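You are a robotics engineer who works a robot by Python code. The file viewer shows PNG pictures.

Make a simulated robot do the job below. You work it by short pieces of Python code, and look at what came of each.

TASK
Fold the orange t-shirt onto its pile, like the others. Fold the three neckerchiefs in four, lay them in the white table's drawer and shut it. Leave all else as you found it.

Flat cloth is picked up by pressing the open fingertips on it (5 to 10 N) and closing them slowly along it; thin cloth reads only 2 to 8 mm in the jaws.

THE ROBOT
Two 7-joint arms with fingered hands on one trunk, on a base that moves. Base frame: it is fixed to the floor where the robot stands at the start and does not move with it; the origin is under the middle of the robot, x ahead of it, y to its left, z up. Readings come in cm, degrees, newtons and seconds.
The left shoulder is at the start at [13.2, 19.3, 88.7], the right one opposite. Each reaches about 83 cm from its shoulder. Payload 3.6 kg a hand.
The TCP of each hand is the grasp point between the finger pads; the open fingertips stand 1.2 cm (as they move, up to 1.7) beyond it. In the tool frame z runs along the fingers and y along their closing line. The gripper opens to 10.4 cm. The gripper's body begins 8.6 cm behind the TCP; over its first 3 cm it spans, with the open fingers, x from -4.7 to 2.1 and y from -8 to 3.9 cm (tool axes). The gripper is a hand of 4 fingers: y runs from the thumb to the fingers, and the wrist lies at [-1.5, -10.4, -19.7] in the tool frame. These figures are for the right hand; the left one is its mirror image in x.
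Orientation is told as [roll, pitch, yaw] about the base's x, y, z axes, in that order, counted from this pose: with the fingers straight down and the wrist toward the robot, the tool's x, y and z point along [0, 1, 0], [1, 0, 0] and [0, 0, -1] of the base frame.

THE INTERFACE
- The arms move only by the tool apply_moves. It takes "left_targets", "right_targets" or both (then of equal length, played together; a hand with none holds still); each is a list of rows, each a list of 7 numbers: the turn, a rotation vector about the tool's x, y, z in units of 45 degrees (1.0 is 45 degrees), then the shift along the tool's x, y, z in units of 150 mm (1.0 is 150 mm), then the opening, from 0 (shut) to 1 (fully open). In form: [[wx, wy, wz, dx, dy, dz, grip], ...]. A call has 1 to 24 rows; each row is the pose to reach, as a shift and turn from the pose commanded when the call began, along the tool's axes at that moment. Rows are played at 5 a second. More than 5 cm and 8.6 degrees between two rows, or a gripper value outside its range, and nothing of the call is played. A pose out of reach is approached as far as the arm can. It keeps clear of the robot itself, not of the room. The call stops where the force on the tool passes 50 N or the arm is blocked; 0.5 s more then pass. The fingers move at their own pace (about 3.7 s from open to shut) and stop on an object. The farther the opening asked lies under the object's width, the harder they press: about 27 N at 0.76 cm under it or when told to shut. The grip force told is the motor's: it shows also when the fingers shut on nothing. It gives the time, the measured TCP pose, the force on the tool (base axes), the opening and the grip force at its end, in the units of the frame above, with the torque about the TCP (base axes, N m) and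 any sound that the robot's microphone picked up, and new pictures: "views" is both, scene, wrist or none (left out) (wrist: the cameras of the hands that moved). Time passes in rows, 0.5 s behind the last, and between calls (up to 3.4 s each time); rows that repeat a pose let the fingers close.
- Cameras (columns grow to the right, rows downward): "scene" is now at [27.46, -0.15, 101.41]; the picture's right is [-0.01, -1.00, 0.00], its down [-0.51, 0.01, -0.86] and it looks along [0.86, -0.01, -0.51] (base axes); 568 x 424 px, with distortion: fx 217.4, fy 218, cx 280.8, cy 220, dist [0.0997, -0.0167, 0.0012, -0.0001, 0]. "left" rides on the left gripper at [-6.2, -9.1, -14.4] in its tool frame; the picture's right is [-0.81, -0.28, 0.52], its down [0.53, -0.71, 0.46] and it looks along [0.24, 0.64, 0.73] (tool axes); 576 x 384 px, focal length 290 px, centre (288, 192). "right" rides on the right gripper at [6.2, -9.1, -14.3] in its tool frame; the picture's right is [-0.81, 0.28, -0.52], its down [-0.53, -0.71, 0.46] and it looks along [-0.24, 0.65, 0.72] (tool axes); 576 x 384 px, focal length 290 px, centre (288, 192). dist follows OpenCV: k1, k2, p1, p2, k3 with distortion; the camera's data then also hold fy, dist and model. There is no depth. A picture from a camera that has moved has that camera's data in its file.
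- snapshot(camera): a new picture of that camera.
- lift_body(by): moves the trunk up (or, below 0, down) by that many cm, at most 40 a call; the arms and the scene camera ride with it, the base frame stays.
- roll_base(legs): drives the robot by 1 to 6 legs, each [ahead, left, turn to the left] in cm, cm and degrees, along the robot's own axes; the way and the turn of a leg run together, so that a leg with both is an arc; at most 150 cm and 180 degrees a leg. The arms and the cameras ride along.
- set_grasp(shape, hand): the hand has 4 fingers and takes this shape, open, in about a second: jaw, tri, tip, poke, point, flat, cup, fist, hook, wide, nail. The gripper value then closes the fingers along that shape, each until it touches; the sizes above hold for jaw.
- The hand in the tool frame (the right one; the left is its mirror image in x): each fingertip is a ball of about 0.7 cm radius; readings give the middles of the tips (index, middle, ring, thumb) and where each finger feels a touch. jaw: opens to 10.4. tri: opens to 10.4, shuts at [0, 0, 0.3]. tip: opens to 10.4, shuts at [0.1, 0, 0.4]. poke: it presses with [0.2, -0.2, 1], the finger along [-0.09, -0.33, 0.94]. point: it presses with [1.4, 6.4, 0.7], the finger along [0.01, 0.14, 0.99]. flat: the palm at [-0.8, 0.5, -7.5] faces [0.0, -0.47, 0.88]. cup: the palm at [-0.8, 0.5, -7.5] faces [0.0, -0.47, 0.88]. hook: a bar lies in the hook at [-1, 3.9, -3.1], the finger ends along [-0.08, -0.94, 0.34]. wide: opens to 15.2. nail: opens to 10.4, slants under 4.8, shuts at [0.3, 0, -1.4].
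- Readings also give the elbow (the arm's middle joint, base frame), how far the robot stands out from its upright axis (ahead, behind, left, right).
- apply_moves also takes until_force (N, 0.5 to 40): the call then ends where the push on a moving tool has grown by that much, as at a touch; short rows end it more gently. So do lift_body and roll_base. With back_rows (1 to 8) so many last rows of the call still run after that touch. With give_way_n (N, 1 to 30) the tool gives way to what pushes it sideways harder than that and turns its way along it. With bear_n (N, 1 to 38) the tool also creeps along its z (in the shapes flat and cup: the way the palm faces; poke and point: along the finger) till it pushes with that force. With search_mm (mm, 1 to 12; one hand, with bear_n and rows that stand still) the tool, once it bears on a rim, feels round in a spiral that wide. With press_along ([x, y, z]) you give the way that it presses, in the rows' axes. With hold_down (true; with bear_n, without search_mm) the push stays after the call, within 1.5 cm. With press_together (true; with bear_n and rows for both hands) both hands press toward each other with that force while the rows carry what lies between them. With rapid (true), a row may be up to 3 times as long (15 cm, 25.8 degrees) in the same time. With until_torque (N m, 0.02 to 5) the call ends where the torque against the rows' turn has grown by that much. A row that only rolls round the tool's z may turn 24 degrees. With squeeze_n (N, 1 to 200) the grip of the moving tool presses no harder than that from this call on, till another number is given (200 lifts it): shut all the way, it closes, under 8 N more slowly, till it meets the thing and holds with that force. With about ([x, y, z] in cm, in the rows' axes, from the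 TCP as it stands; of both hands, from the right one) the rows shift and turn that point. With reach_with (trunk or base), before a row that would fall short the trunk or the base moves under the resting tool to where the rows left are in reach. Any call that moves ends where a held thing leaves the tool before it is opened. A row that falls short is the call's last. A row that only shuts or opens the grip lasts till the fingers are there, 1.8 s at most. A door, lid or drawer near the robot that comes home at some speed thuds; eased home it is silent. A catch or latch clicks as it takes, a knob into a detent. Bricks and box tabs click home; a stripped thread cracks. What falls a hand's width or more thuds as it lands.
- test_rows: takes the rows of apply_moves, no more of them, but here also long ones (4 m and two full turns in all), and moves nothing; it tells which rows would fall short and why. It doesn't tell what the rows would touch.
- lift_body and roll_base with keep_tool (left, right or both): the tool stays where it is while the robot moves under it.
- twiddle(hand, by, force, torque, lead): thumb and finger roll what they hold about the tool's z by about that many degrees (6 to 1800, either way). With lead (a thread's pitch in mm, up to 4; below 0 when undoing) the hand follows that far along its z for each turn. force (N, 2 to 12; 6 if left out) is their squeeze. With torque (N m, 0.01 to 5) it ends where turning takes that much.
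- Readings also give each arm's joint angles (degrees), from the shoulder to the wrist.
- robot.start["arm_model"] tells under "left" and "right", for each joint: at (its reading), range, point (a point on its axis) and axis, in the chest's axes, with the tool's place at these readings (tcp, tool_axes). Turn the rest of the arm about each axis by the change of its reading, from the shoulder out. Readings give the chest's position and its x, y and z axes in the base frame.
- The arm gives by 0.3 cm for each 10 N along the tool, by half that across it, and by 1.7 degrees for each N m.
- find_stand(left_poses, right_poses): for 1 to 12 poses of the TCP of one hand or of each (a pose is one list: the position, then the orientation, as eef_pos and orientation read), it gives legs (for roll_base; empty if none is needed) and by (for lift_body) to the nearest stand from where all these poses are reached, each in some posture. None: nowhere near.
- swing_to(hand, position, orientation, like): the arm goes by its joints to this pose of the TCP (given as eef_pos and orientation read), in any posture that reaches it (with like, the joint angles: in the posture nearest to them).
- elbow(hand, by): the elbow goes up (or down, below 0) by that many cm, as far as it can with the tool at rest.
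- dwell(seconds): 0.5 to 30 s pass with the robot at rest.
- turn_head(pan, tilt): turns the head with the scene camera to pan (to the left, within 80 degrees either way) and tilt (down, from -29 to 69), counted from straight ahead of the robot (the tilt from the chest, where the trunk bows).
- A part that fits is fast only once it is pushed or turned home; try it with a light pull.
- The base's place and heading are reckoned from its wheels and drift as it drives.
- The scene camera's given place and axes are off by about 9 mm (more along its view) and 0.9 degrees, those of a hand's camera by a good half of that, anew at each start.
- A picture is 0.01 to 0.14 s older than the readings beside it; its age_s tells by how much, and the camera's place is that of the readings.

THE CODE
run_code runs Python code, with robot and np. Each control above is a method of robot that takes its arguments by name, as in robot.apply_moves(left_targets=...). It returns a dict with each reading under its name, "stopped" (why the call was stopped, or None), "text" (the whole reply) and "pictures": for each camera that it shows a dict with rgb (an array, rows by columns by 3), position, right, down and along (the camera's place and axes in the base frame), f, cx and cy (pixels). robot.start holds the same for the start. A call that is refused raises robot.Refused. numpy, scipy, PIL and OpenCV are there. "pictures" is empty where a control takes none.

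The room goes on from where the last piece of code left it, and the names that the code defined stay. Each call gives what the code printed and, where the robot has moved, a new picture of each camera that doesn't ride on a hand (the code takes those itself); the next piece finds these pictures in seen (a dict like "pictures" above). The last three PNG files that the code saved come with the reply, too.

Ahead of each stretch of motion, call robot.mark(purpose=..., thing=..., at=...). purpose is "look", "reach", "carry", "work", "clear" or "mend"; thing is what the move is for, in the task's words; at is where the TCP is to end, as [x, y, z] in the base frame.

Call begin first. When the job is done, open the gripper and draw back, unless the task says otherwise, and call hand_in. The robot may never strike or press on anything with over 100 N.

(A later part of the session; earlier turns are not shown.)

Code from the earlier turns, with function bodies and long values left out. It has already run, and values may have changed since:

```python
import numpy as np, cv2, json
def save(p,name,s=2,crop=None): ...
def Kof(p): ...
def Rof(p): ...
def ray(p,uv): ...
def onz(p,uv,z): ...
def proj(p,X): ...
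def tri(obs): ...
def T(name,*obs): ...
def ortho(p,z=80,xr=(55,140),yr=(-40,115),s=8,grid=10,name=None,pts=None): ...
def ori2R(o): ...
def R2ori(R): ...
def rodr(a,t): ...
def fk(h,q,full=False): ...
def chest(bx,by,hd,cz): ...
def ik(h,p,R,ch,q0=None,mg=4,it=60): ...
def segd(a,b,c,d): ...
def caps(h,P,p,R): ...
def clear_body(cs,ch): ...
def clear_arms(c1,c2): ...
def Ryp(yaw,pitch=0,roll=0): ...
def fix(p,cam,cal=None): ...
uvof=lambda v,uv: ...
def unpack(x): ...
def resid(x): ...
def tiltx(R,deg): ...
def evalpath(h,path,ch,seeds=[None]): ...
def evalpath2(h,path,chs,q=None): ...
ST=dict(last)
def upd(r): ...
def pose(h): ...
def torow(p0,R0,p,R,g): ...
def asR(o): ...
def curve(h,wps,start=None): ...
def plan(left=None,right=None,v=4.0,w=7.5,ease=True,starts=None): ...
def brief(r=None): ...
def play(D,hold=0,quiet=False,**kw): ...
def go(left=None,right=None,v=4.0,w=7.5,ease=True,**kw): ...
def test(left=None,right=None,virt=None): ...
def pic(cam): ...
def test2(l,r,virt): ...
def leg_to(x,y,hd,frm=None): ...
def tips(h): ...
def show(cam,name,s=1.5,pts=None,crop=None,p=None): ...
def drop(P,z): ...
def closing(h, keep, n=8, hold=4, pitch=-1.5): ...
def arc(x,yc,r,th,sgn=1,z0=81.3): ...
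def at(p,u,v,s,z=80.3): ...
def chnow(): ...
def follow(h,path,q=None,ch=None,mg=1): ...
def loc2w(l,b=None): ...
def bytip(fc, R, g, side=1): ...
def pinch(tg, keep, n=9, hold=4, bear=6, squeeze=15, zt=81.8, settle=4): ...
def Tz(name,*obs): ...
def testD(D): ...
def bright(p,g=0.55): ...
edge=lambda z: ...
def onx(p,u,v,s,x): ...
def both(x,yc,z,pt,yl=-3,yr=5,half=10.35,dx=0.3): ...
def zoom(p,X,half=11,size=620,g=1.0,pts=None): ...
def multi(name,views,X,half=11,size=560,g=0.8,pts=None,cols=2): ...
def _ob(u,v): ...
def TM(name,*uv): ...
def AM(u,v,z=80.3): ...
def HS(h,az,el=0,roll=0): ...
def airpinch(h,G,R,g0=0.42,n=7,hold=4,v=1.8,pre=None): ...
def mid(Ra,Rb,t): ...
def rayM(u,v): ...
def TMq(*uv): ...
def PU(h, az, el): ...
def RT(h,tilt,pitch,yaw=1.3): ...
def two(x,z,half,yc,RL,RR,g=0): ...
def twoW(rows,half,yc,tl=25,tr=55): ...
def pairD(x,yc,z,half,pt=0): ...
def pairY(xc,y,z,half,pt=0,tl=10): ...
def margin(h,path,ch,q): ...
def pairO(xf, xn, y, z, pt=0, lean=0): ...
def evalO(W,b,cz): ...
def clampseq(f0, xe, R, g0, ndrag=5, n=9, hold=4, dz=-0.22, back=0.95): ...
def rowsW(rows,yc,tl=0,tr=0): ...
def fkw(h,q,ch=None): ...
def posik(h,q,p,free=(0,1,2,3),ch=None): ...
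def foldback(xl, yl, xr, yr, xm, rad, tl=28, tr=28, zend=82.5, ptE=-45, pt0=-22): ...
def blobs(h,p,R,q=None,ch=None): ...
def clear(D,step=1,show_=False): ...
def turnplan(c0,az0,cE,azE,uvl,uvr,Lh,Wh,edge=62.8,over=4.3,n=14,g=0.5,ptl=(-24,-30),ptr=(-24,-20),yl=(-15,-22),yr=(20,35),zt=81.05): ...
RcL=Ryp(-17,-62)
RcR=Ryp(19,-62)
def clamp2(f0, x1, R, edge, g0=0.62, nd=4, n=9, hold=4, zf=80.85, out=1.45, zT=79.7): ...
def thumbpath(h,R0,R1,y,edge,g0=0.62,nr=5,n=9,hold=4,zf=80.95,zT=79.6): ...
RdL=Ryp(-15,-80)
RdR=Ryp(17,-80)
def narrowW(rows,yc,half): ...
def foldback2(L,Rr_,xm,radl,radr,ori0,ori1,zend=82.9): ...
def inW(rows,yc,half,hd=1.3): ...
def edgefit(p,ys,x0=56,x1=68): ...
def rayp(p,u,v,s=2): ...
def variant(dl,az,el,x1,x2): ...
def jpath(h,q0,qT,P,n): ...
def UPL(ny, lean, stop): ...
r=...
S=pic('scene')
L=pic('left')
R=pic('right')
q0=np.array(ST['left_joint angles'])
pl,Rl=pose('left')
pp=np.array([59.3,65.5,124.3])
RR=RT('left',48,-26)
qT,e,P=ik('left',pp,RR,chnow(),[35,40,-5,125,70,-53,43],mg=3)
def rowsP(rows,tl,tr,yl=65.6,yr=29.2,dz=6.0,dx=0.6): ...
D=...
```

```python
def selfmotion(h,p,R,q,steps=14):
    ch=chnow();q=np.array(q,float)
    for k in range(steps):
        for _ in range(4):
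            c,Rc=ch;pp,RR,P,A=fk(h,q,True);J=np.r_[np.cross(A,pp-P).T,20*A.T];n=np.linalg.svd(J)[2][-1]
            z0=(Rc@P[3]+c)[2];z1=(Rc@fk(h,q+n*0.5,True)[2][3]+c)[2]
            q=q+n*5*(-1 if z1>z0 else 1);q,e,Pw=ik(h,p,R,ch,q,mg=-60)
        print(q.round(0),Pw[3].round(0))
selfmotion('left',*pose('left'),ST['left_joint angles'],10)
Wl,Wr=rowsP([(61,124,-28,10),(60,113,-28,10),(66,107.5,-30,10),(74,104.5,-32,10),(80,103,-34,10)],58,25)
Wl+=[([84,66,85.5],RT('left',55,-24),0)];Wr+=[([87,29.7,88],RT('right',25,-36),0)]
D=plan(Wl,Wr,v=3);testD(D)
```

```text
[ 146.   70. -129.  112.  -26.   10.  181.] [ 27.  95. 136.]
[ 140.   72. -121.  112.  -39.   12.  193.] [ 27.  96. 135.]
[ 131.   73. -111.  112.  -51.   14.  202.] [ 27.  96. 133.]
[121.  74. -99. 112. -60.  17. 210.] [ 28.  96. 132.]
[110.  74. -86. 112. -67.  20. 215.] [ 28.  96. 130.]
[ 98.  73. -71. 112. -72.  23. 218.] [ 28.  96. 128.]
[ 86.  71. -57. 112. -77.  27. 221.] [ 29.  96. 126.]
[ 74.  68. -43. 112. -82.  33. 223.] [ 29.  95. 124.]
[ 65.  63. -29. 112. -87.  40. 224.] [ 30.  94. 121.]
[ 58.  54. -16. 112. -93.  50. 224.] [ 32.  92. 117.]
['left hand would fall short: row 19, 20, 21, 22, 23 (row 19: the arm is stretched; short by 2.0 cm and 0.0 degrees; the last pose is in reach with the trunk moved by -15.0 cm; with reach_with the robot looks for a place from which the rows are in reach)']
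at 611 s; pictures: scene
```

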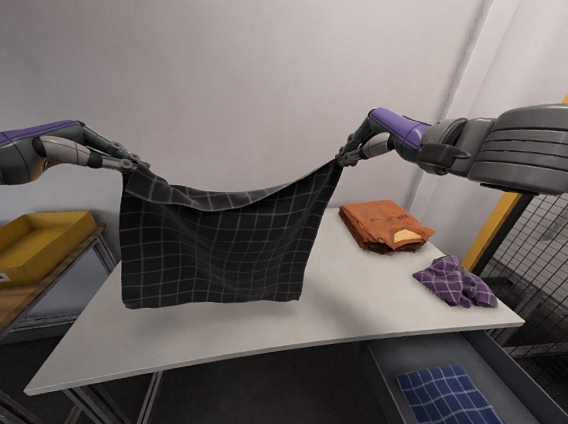

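```python
q0=np.array(ST['left_joint angles']);pl,Rl=pose('left');pe=np.array([60,65.3,125.]);off=pl-fkw('left',q0)[0];print(off.round(2))
seqL=[];q=q0.copy();n=7
for i in range(1,n+1):
    t=i/n;q[5]=q0[5]+(-24-q0[5])*t;q[6]=q0[6]-12*t;q=posik('left',q,pl-off+(pe-pl)*t);p,R_=fkw('left',q);seqL.append((p+off,R_,0));print((p+off).round(1),R2ori(R_).round(0) if hasattr(R2ori(R_),'round') else np.round(R2ori(R_)),q.round(0))
pr,Rr0=pose('right');pre_=np.array([60.6,29.5,130.5]);Rr1=RT('right',25,-30)
D={'left':seqL,'right':[(pr+(pre_-pr)*i/n,mid(Rr0,Rr1,i/n),0) for i in range(1,n+1)]};testD(D)
selfmotion('left',seqL[-1][0],seqL[-1][1],q,12)
```

```text
[ 0.01 -0.01 -0.01]
[ 65.2  64.6 129.2] [-59. -23.   4.] [ 151.   72. -136.  116.  -13.    5.  167.]
[ 64.3  64.7 128.5] [-61. -24.   7.] [ 151.   75. -137.  120.  -13.   -0.  165.]
[ 63.5  64.8 127.8] [-62. -25.  10.] [ 150.   77. -138.  124.  -13.   -5.  164.]
[ 62.6  65.  127.1] [-64. -25.  13.] [ 150.   80. -139.  128.  -13.  -10.  162.]
[ 61.7  65.1 126.4] [-65. -26.  16.] [ 150.   82. -139.  132.  -13.  -14.  160.]
[ 60.9  65.2 125.7] [-66. -26.  19.] [ 149.   85. -140.  135.  -13.  -19.  158.]
[ 60.   65.3 125. ] [-66. -26.  22.] [ 148.   87. -141.  139.  -13.  -24.  157.]
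['every row is in reach']
[ 135.   87. -127.  139.  -11.  -24.  154.] [ 21.  98. 129.]
[ 121.   88. -113.  139.   -9.  -24.  152.] [ 21.  98. 129.]
[107.  88. -99. 139.  -8. -24. 151.] [ 21.  98. 128.]
[ 93.  88. -84. 139.  -7. -23. 149.] [ 20.  98. 128.]
[ 79.  88. -70. 139.  -6. -23. 148.] [ 20.  98. 128.]
[ 65.  87. -56. 139.  -4. -23. 146.] [ 20.  98. 127.]
[ 51.  87. -42. 139.  -2. -23. 143.] [ 20.  98. 127.]
[ 38.  85. -28. 139.   1. -23. 139.] [ 20.  98. 126.]
[ 27.  82. -16. 139.   8. -24. 131.] [ 20.  97. 125.]
[ 22.  78.  -7. 139.  18. -25. 118.] [ 20.  97. 122.]
[ 20.  71.  -2. 139.  29. -28. 104.] [ 20.  96. 119.]
[ 19.  63.   2. 139.  39. -32.  90.] [ 21.  95. 115.]
at 611 s; pictures: scene
```

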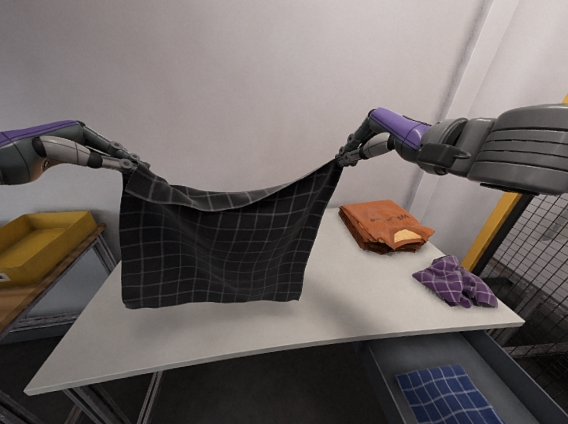

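```python
robot.mark(purpose='carry',thing='grey neckerchief',at=[60.3,47.4,117])
r=play(D)
r=upd(robot.elbow(hand='left',by=-22));print(r['left_joint angles'],r['left_elbow'],r['stopped'])
r=upd(robot.elbow(hand='right',by=-22));print(r['right_joint angles'],r['right_elbow'],r['stopped'])
S=pic('scene');show('scene','s.png',2,p=S)
```

```text
t 612.5 stop: None base [15.41, 47.1, 2.4] chest [16.49, 47.15, 128.99]
  l [59.96, 65.3, 125.04] [-66.2, -25.8, 21.9] F [-0.3, -2.9, 2.3] w 0.0 13.9 q [143.0, 87.1, -134.9, 138.8, -10.9, -24.0, 154.6]
  r [60.55, 29.49, 130.46] [24.6, -30.0, 1.5] F [0.7, -0.6, -0.1] w 0.0 14.2 q [150.5, 82.9, -111.4, 136.1, 64.7, -47.2, 71.9]
   > left joints allow a turn about the tool's z of: [0.0, -170.0]
   > right joints allow a turn about the tool's z of: [120.0, -20.0]
[62.3, 86.0, -50.7, 139.1, 1.9, -23.6, 139.7] [21.1, 97.6, 126.6] None
[58.3, 45.8, 1.6, 136.0, 58.0, -90.2, 47.8] [37.4, 6.3, 115.1] None
at 619 s; pictures: scene, s.png
```

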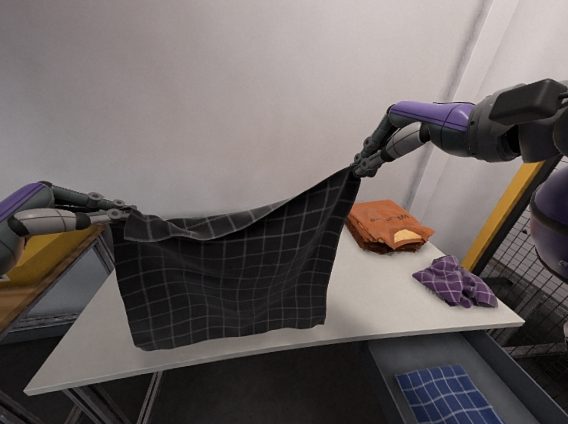

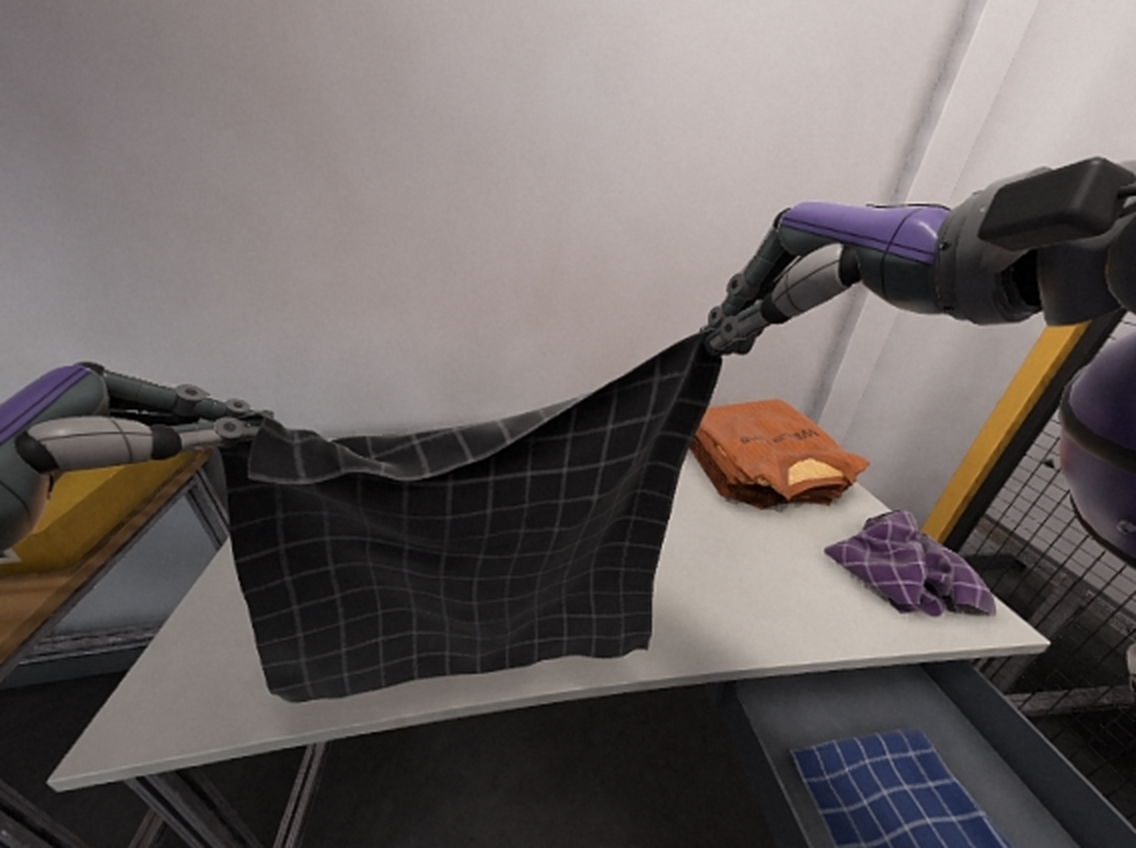

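```python
print(onx(S,290,700,2,60.5),onx(S,470,672,2,60.5),onx(S,648,650,2,60.5))
Wl,Wr=rowsP([(59.6,121,-30,2),(59.6,113,-30,2),(65.5,107.8,-31,2),(73.5,104.6,-33,2),(79.5,103,-35,2)],52,25,yl=65.8,yr=29.4)
D=plan(Wl,Wr,v=2.8)
robot.mark(purpose='carry',thing='grey neckerchief',at=[79.5,47.6,100])
if testD(D): r=play(D,hold=1)
S=pic('scene');show('scene','s.png',2,p=S)
ortho(S,80,(52,100),(15,80),14,5,'o.png')
```

```text
[60.5  73.62 88.62] [60.5  53.36 89.27] [60.5  31.15 89.93]
['every row is in reach']
t 623.2 stop: None base [15.41, 47.1, 2.4] chest [16.48, 47.15, 129.02]
  l [78.55, 66.09, 97.02] [-52.2, -33.1, 1.7] F [-0.5, -2.5, 1.9] w 0.0 13.8 q [55.1, 35.6, -49.3, 55.1, -18.1, 31.0, 109.0]
  r [79.84, 29.89, 103.09] [25.0, -34.7, 1.4] F [0.5, -0.7, -0.4] w 0.0 14.2 q [38.3, 26.6, -10.9, 90.0, 46.1, -35.2, 5.8]
   > left joints allow a turn about the tool's z of: [20.0, -70.0]
   > right joints allow a turn about the tool's z of: [190.0, -110.0]
at 623 s; pictures: scene, s.png, o.png
```

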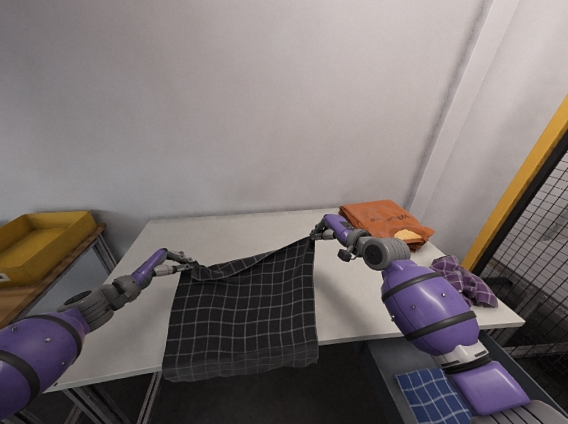

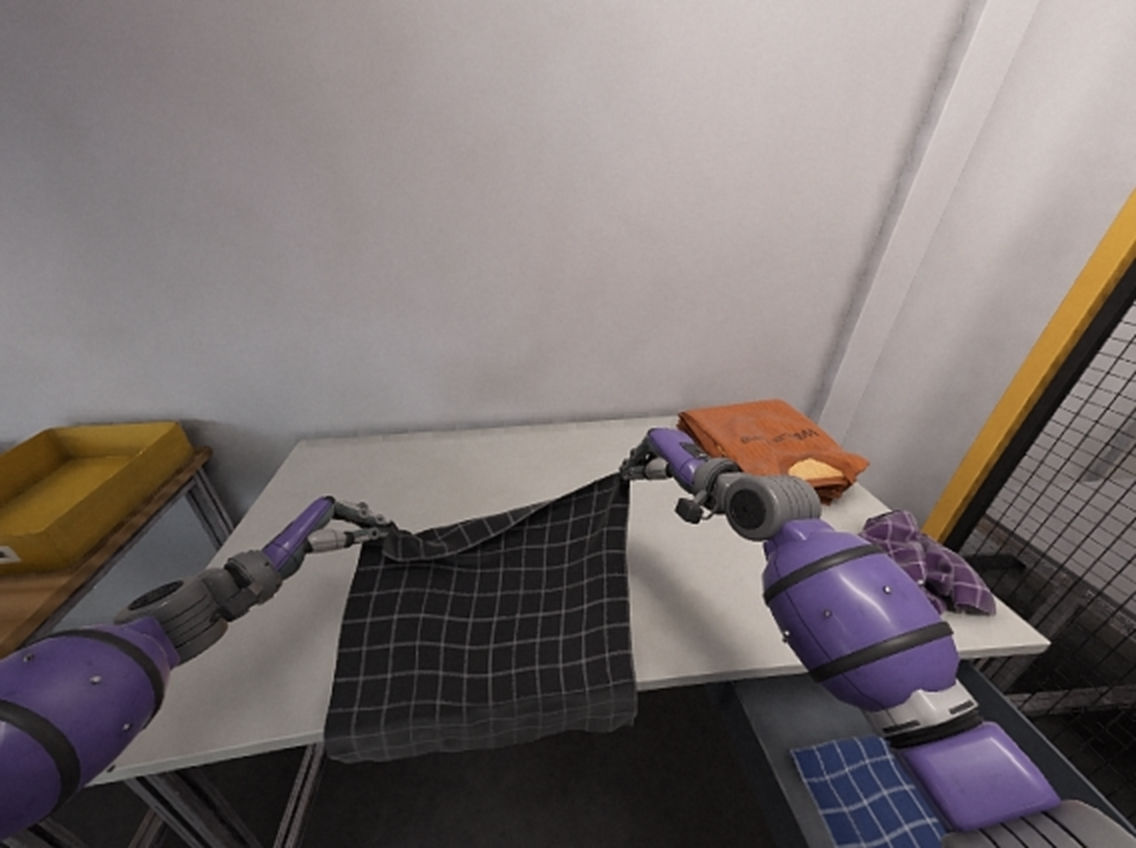

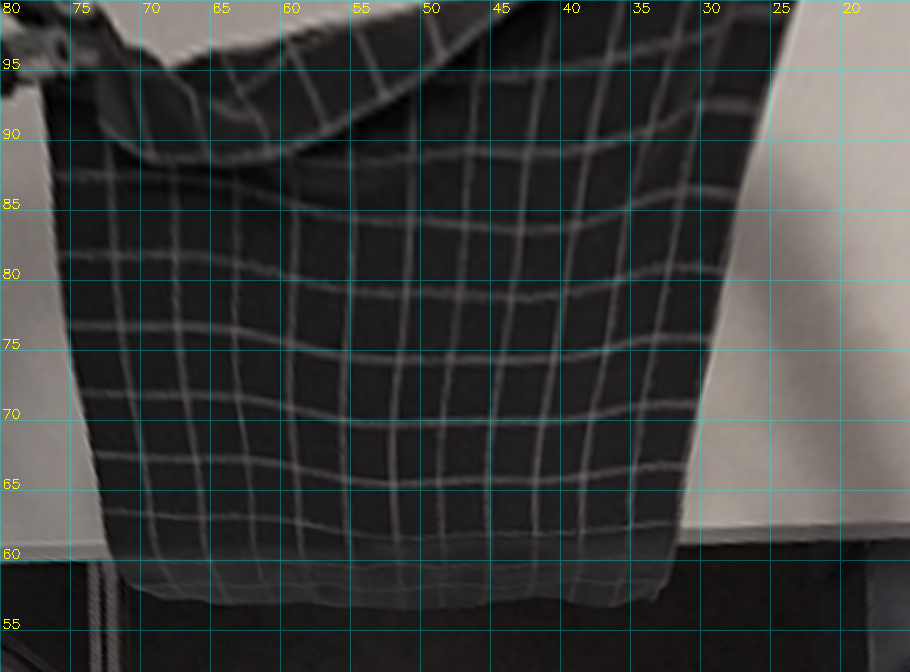

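```python
pl,Rl=pose('left');pr,Rr0=pose('right')
D=plan([(pl+[3.6,-0.8,-0.8],Rl,0)],[(pr+[4.6,-0.8,-0.6],Rr0,0)],v=1.5)
if testD(D): r=play(D,hold=2,quiet=True);print(r['left_joint angles'])
S=pic('scene')
ortho(S,80,(52,90),(20,80),16,5,'o.png')
show('scene','s.png',5,p=dict(S,rgb=(255*(S['rgb']/255.)**0.5).astype(np.uint8)),crop=(140,225,350,395))
```

```text
['every row is in reach']
[62.8, 25.8, -50.2, 34.7, -19.0, 39.5, 106.4]
at 626 s; pictures: scene, o.png, s.png
```

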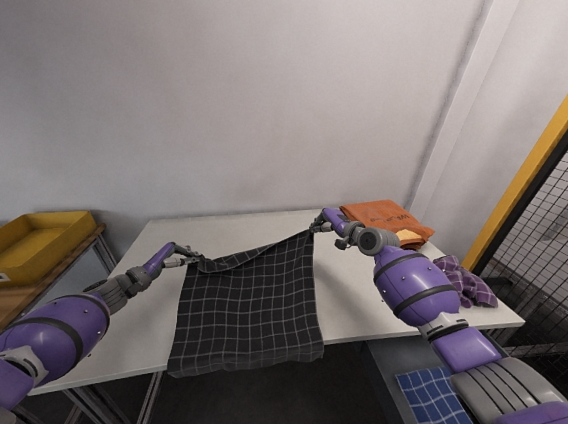

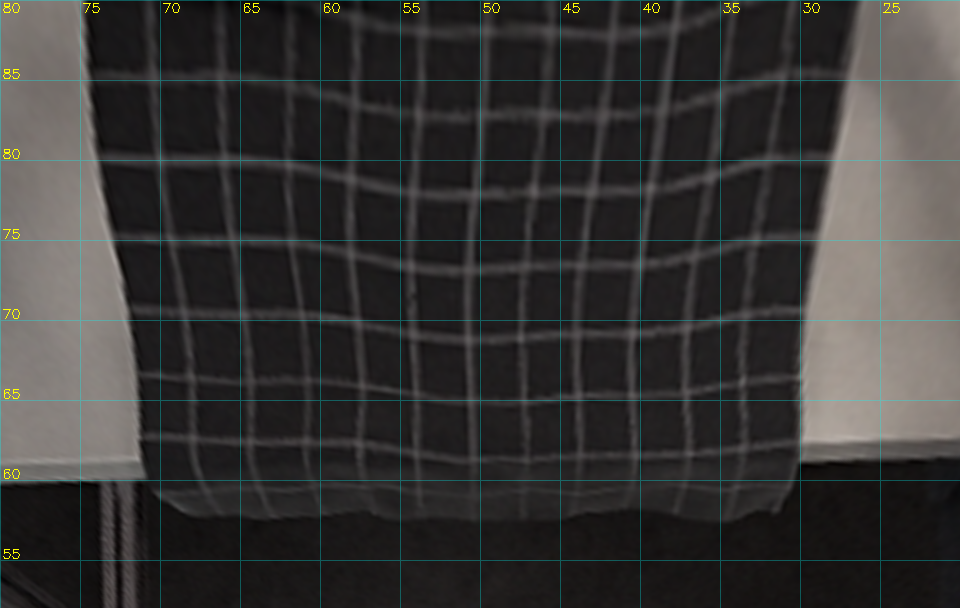

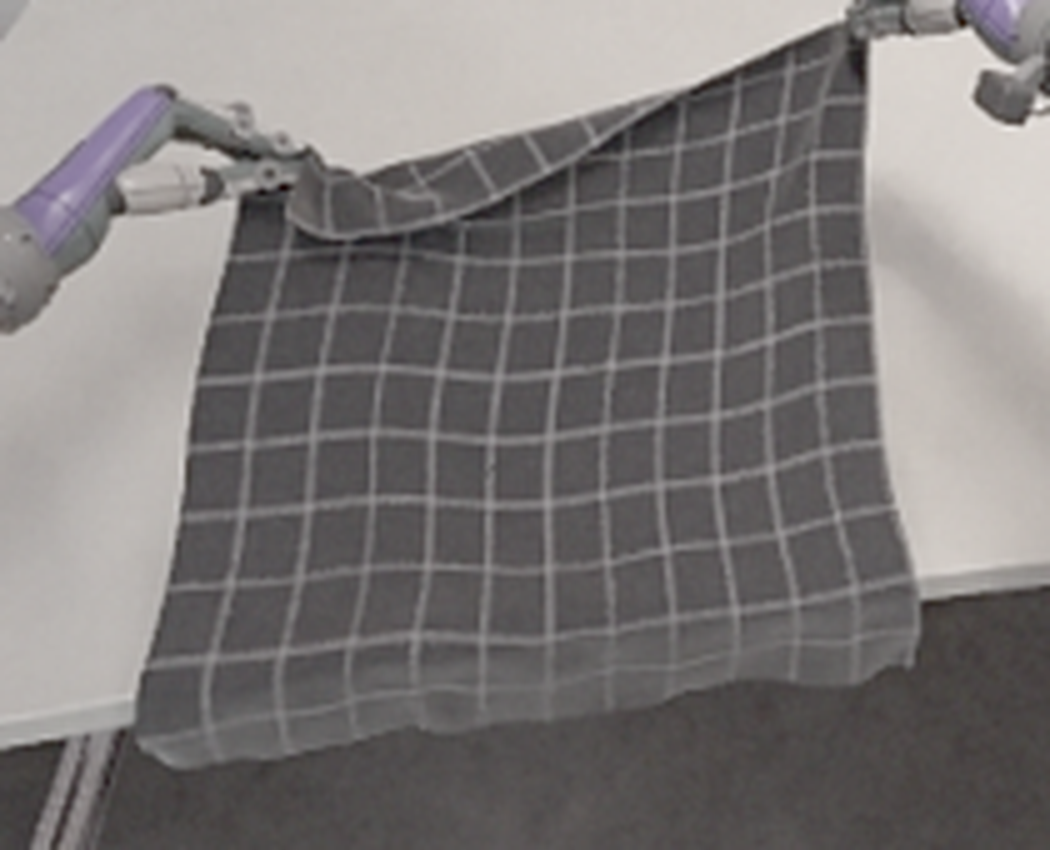

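```python
pl,Rl=pose('left');pr,Rr0=pose('right')
D=plan([(pl+[0.8,-0.5,1.6],Rl,0)],[(pr+[1.6,-0.5,2.7],Rr0,0)],v=1.2)
if testD(D): r=play(D,hold=2,quiet=True);print(r['left_joint angles'])
S=pic('scene')
ortho(S,80,(52,80),(22,78),18,5,'o.png')
show('scene','s.png',5,p=dict(S,rgb=(255*(S['rgb']/255.)**0.5).astype(np.uint8)),crop=(140,215,350,395))
```

```text
['every row is in reach']
[64.5, 26.1, -51.5, 36.3, -19.6, 37.6, 108.9]
at 628 s; pictures: scene, o.png, s.png
```

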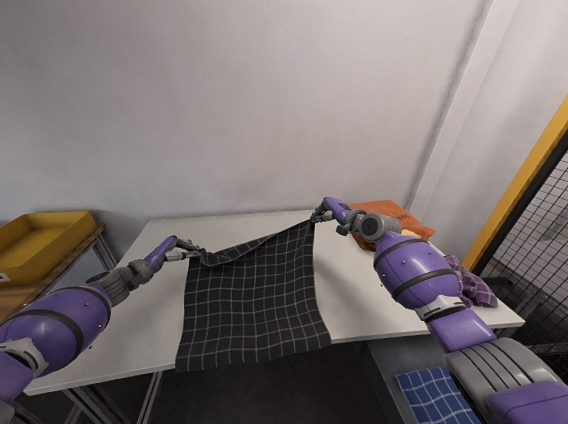

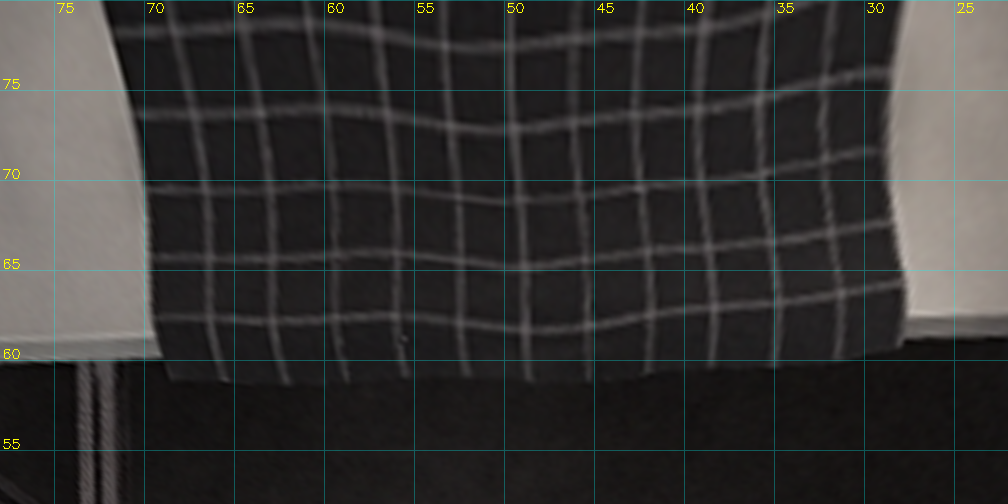

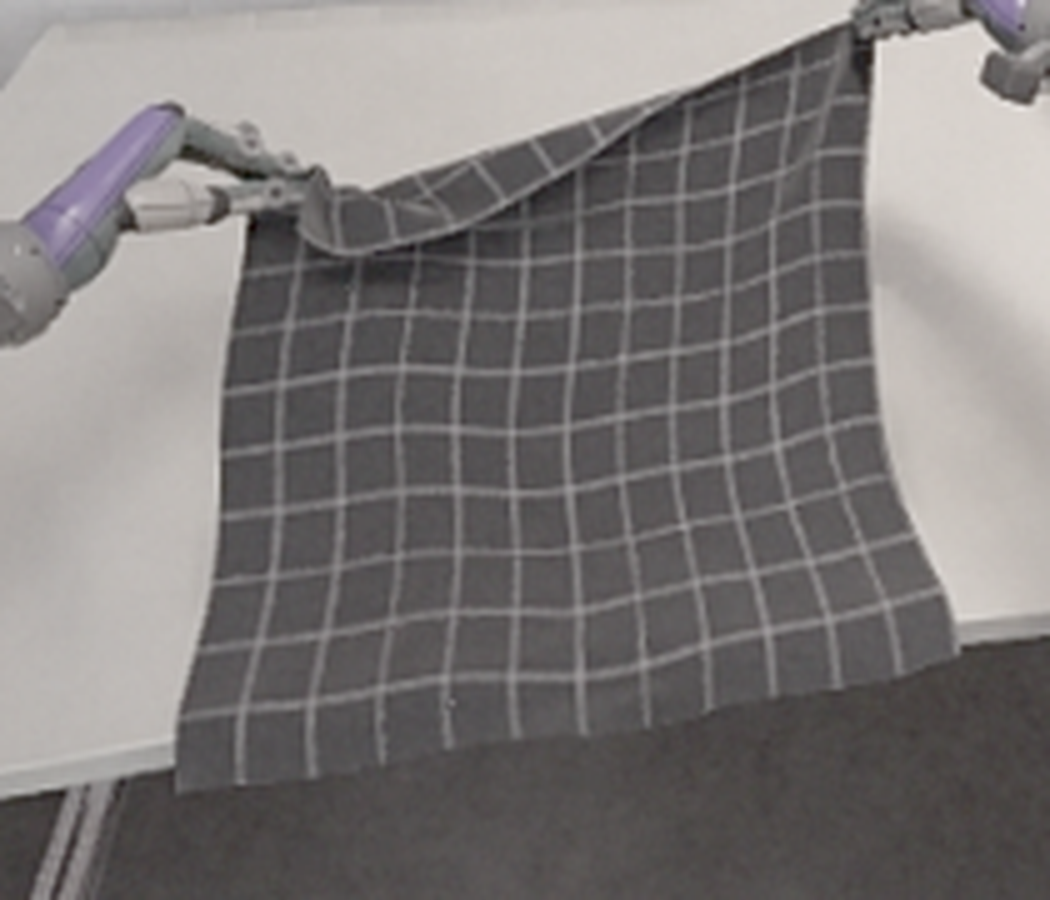

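```python
robot.mark(purpose='carry',thing='grey neckerchief',at=[86,46.5,88])
r=upd(robot.lift_body(by=-10.6));brief(r)
S=pic('scene');show('scene','s.png',2,p=S)
```

```text
t 630.3 stop: None base [15.41, 47.1, 2.4] chest [20.96, 47.33, 117.7]
  l [82.98, 64.83, 87.35] [-52.2, -33.0, 1.8] F [-0.7, -2.6, 1.9] w 0.0 14.2 q [72.7, 38.9, -56.4, 61.6, -10.1, 25.1, 107.0]
  r [86.06, 28.52, 94.7] [24.8, -35.1, 1.5] F [0.9, -0.2, -0.6] w 0.0 13.9 q [58.7, 29.6, -12.7, 87.3, 49.2, -36.8, 6.6]
at 630 s; pictures: scene, s.png
```

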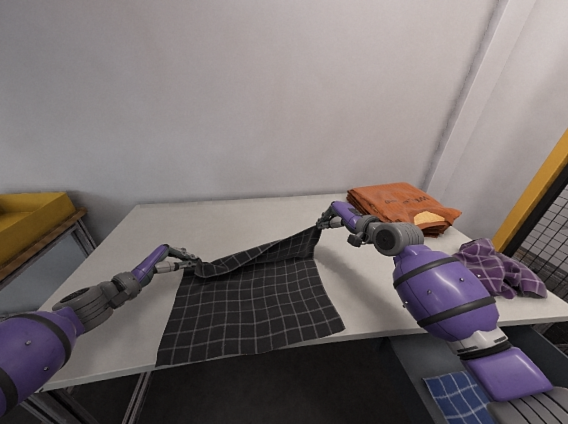

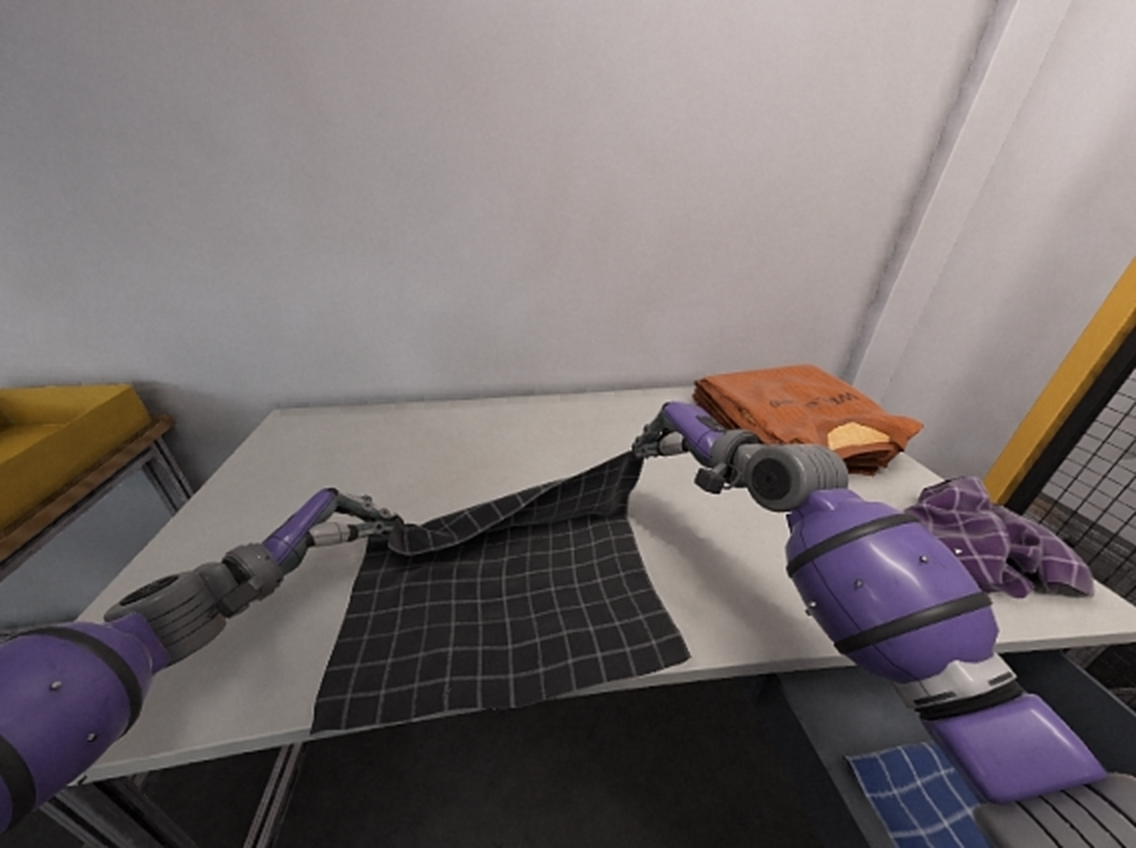

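```python
pl,Rl=pose('left');pr,Rr0=pose('right')
RL1=RT('left',42,-34);RR1=RT('right',22,-38)
pl1=np.array([85.5,65,84.0]);pr1=np.array([90.5,28.5,85.0])
D1=plan([(pl1,RL1,0)],[(pr1,RR1,0)],v=2.5)
for h,p,R_ in(('left',pl1,RL1),('right',pr1,RR1)): D1[h]+=[(p,R_,0.1),(p,R_,0.2),(p,R_,0.3),(p,R_,0.3)]
FL=np.array([57.6,66.6,82.6]);FR=np.array([58.6,30.6,82.6])
Wl=[(pl1-RL1[:,2]*4.5+[0,0,1.5],RL1,0.32),([70,69.5,91],mid(RL1,RcL,.55),0.45),([57.5,68,87],RcL,0.6),(bytip(FL,RcL,0.62),RcL,0.62)]
Wr=[(pr1-RR1[:,2]*4.5+[0,0,1.5],RR1,0.32),([72,28,91],mid(RR1,RcR,.55),0.45),([58.5,29.5,87],RcR,0.6),(bytip(FR,RcR,0.62),RcR,0.62)]
D2=plan(Wl,Wr,v=3.8,starts={'left':(pl1,RL1),'right':(pr1,RR1)})
for h in D2: D2[h]=[(p,R_,max(g,0.3)) for p,R_,g in D2[h]]
D={h:D1[h]+D2[h] for h in D1};print(len(D['left']))
for h in D: print(h,[(x[0]+x[1]@np.array([0,-(x[2]*5.2+.72),.3])).round(1).tolist() for x in D[h][-7:]])
follow('left',[(x[0].round(1),x[1]) for x in D['left'][::4]+D['left'][-1:]]);follow('right',[(x[0].round(1),x[1]) for x in D['right'][::4]+D['right'][-1:]])
testD(D)
```

```text
23
left [[66.4, 69.5, 88.2], [63.1, 69.3, 87.4], [59.9, 69.0, 86.2], [56.8, 68.6, 84.4], [54.9, 68.2, 81.2], [54.1, 67.8, 77.5], [54.0, 67.7, 75.7]]
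right [[68.2, 28.0, 88.2], [64.6, 28.3, 87.4], [61.1, 28.6, 86.2], [57.9, 28.9, 84.4], [55.9, 29.2, 81.2], [55.1, 29.3, 77.5], [55.0, 29.4, 75.7]]
l [83.2 64.8 87. ] [ 73.  38. -56.  61. -10.  24. 106.] e0.0 elb [41. 85. 99.]
l [85.2 65.  84.3] [ 73.  35. -57.  57. -13.  19. 102.] e0.0 elb [42. 83. 99.]
l [85.5 65.  84. ] [ 74.  34. -57.  56. -14.  19. 101.] e0.0 elb [42. 83. 99.]
l [80.9 68.7 89.5] [ 67.  49. -52.  81. -13.   8. 101.] e0.0 elb [ 36.  89. 101.]
l [68.1 69.4 90.9] [ 21.  47. -12. 115. -28.  -2.  83.] e0.0 elb [21. 89. 95.]
l [56.4 67.7 84.8] [ -6.  11.   9. 118. -45.  26.  60.] e0.0 elb [ 7. 72. 90.]
l [55.5 67.2 79.3] [ -4.   4.  11. 107. -44.  36.  52.] e0.0 elb [ 8. 69. 89.]
r [86.5 28.5 93.7] [ 59.  29. -13.  85.  50. -35.   5.] e0.0 elb [41. 14. 94.]
r [90.1 28.5 86. ] [ 63.  27. -24.  65.  67. -17. -15.] e0.0 elb [42. 16. 95.]
r [90.5 28.5 85. ] [ 64.  27. -26.  62.  74. -15. -22.] e0.0 elb [43. 16. 95.]
r [84.7 26.9 90.4] [ 51.  31. -14.  87.  50. -23.   0.] e0.0 elb [37. 13. 93.]
r [69.9 28.2 90.9] [ 17.  30.  -1. 119.  36. -13.   1.] e0.0 elb [22. 12. 90.]
r [57.4 29.7 84.8] [ -8.  31.  -5. 120.  28.  21.  -7.] e0.0 elb [11. 12. 93.]
r [56.5 29.9 79.3] [ -5.  30. -11. 108.  26.  31.  -6.] e0.0 elb [12. 12. 92.]
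['every row is in reach']
at 631 s; pictures: scene
```

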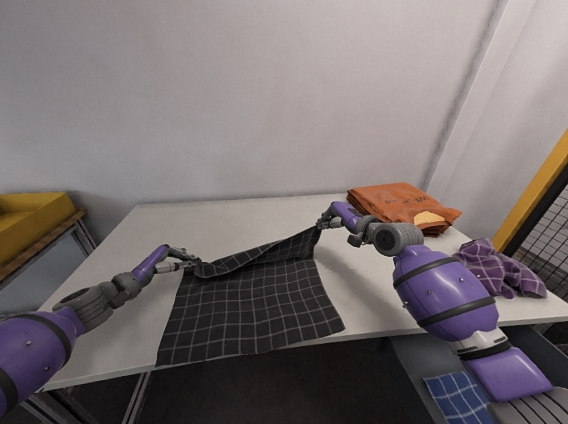

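```python
robot.mark(purpose='carry',thing='grey neckerchief',at=[88,46.7,84.5])
r=play(D1,quiet=True);print(r['stopped'],r['left_width'],r['right_width'])
robot.mark(purpose='reach',thing='grey neckerchief corners',at=[60.5,48.5,80.3])
r=play(D2)
S=pic('scene'); L=pic('left');R=pic('right')
ortho(S,80,(52,102),(18,78),14,5,'o.png');show('left','l.png',2,p=L);show('right','r.png',2,p=R)
```

```text
None 3.04 2.81
t 637.7 stop: None base [15.41, 47.1, 2.4] chest [20.95, 47.33, 117.76]
  l [55.48, 67.22, 79.2] [0.7, -62.0, -17.4] F [-1.0, -1.7, 2.2] w 6.27 0.0 q [-4.4, 9.1, 7.2, 106.8, -34.0, 33.1, 44.3]
  r [56.59, 30.03, 79.24] [0.3, -62.2, 18.8] F [1.7, -0.8, -0.5] w 6.5 0.1 q [-4.7, 30.0, -11.3, 107.5, 24.8, 30.8, -5.2]
   > left joints allow a turn about the tool's z of: [190.0, -30.0]
   > right joints allow a turn about the tool's z of: [50.0, -100.0]
at 638 s; pictures: scene, o.png, l.png, r.png
```

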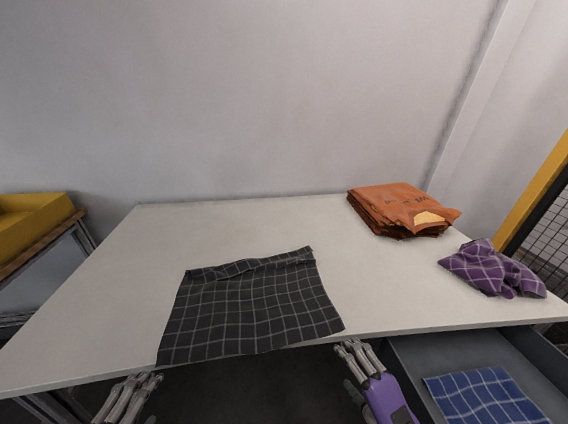

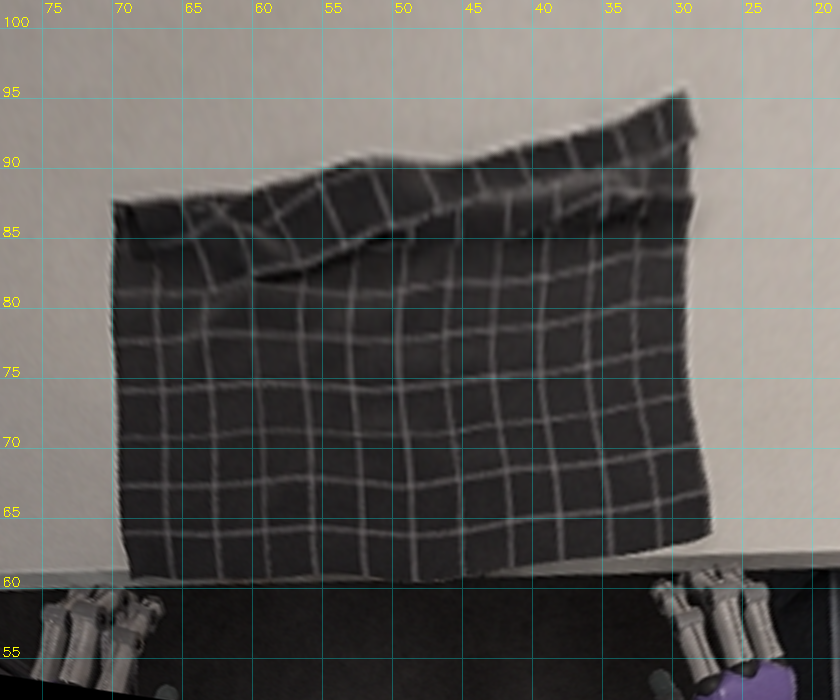

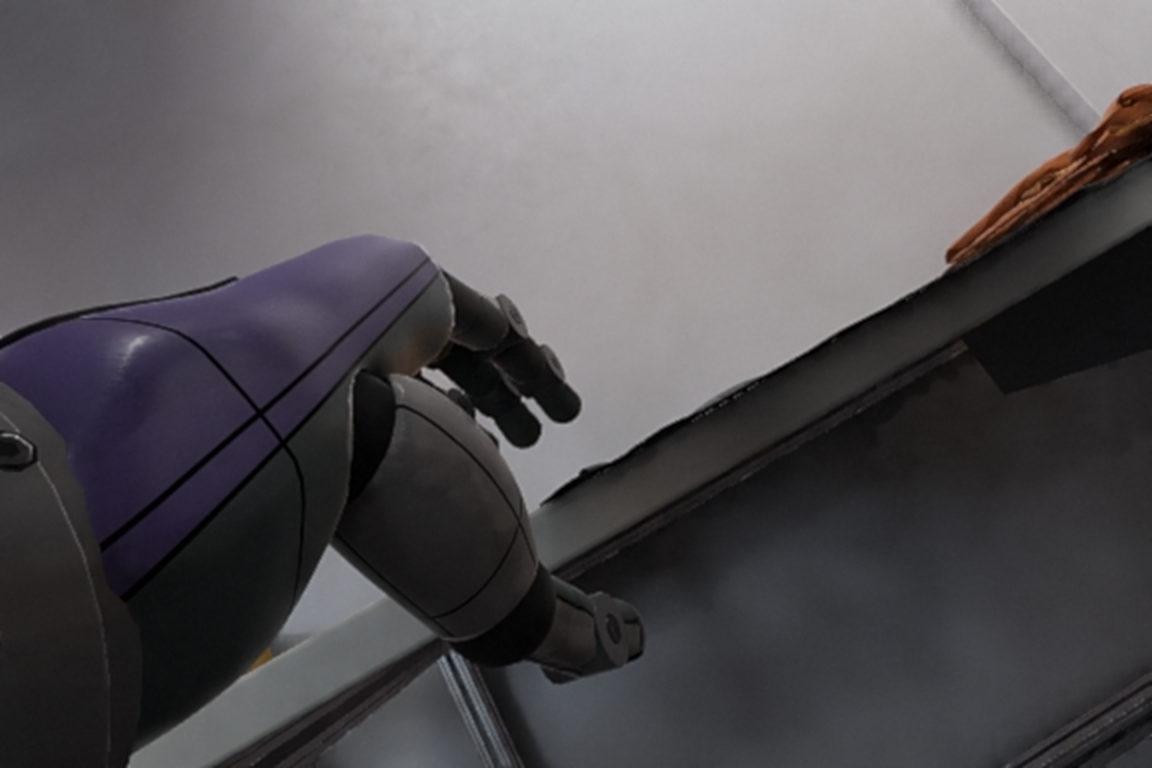

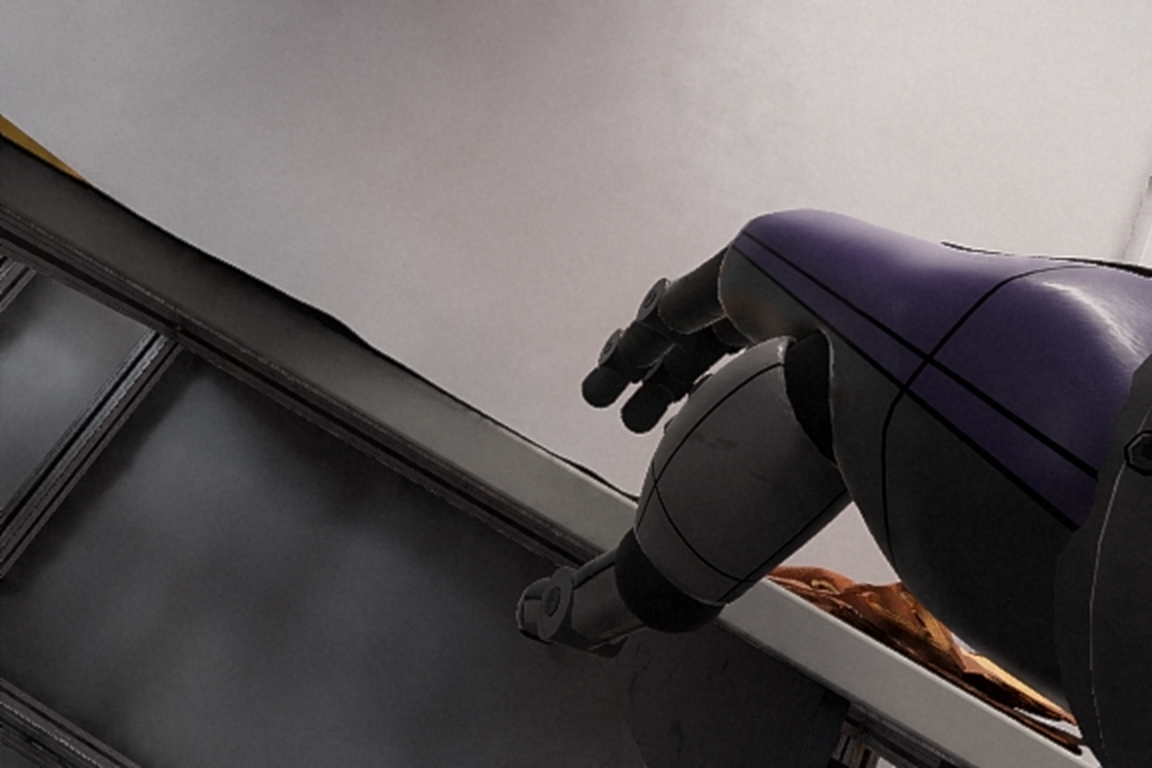

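```python
def landslide(h,f0,x1,R0,R1,zf,g=0.62,na=4,nd=4):
    p,R_=pose(h);F=p+R_@np.array([0,g*5.2+.72,.4]);seq=[]
    top=np.array([f0[0],f0[1],zf+1.2])
    for i in range(na):
        t=(i+1)/na;seq.append((bytip(F+(top-F)*np.array([t,t,t*t]),R0,g),R0,g))
    seq.append((bytip([*f0,zf+0.4],R0,g),R0,g));seq.append((bytip([*f0,zf],R0,g),R0,g))
    for i in range(nd):
        t=(i+1)/nd;Rm=mid(R0,R1,t);seq.append((bytip([f0[0]+(x1-f0[0])*t,f0[1],zf],Rm,g),Rm,g))
    return seq
RmL=mid(RcL,RdL,0.6);RmR=mid(RcR,RdR,0.6)
D={'left':landslide('left',(64.3,66.2),61.95,RcL,RmL,80.66),'right':landslide('right',(67.2,30.0),62.8,RcR,RmR,80.66)}
for h in D: print(h,[(x[0]+x[1]@np.array([0,-(x[2]*5.2+.72),.3])).round(1).tolist() for x in D[h]])
robot.mark(purpose='reach',thing='grey neckerchief corners',at=[60.5,48,80.3])
if testD(D): r=play(D,hold=1);print(tips('left').round(1),tips('right').round(1))
S=pic('scene'); L=pic('left');R=pic('right')
ortho(S,80,(50,80),(18,78),16,5,'o.png');show('left','l.png',2,p=L);show('right','r.png',2,p=R)
```

```text
left [[55.6, 67.6, 75.5], [57.3, 67.5, 75.4], [59.0, 67.4, 75.2], [60.7, 67.3, 74.9], [60.7, 67.3, 74.1], [60.7, 67.3, 73.7], [60.4, 67.2, 73.6], [60.1, 67.1, 73.4], [59.9, 67.0, 73.3], [59.6, 66.9, 73.2]]
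right [[57.2, 29.3, 75.6], [59.3, 29.1, 75.5], [61.5, 29.0, 75.2], [63.6, 28.8, 74.9], [63.6, 28.8, 74.1], [63.6, 28.8, 73.7], [62.8, 28.9, 73.6], [62.0, 29.0, 73.4], [61.3, 29.1, 73.3], [60.5, 29.2, 73.2]]
['every row is in reach']
!! ended early; err 4.59089806426481
t 639.4 stop: stopped in row 3 (right hand): the arm was blocked (forearm on something outside); the commanded pose is now the measured one base [15.41, 47.09, 2.4] chest [20.95, 47.31, 117.76]
  l [57.69, 67.06, 79.16] [-0.2, -62.1, -16.9] F [-1.3, -1.7, 2.0] w 6.29 0.1 q [-0.5, 10.2, 5.7, 104.6, -33.8, 31.5, 45.1]
  r [59.09, 30.41, 80.92] [0.1, -62.7, 19.3] F [1.0, -1.0, -0.6] w 6.5 0.0 q [-1.1, 29.8, -10.9, 108.9, 25.3, 26.5, -4.8]
   > left joints allow a turn about the tool's z of: [200.0, -30.0]
   > right joints allow a turn about the tool's z of: [40.0, -100.0]
   > the right forearm leant on something, up to 53 N
   > hardest press of base, trunk or arm so far: 51 N
   > stops so far: 1
   > stopped in row 3 (right hand): the arm was blocked (forearm on something outside); the commanded pose is now the measured one
[[59.5 65.9 82.5]
 [60.1 67.4 82.4]
 [60.3 69.3 82.6]
 [56.1 67.6 75.5]] [[61.  31.8 84.1]
 [61.5 30.1 84.2]
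 [61.7 28.4 84.4]
 [57.6 29.9 77.2]]
at 639 s; hardest press of base, trunk or arm so far: 51 N; pictures: scene, o.png, l.png, r.png
```

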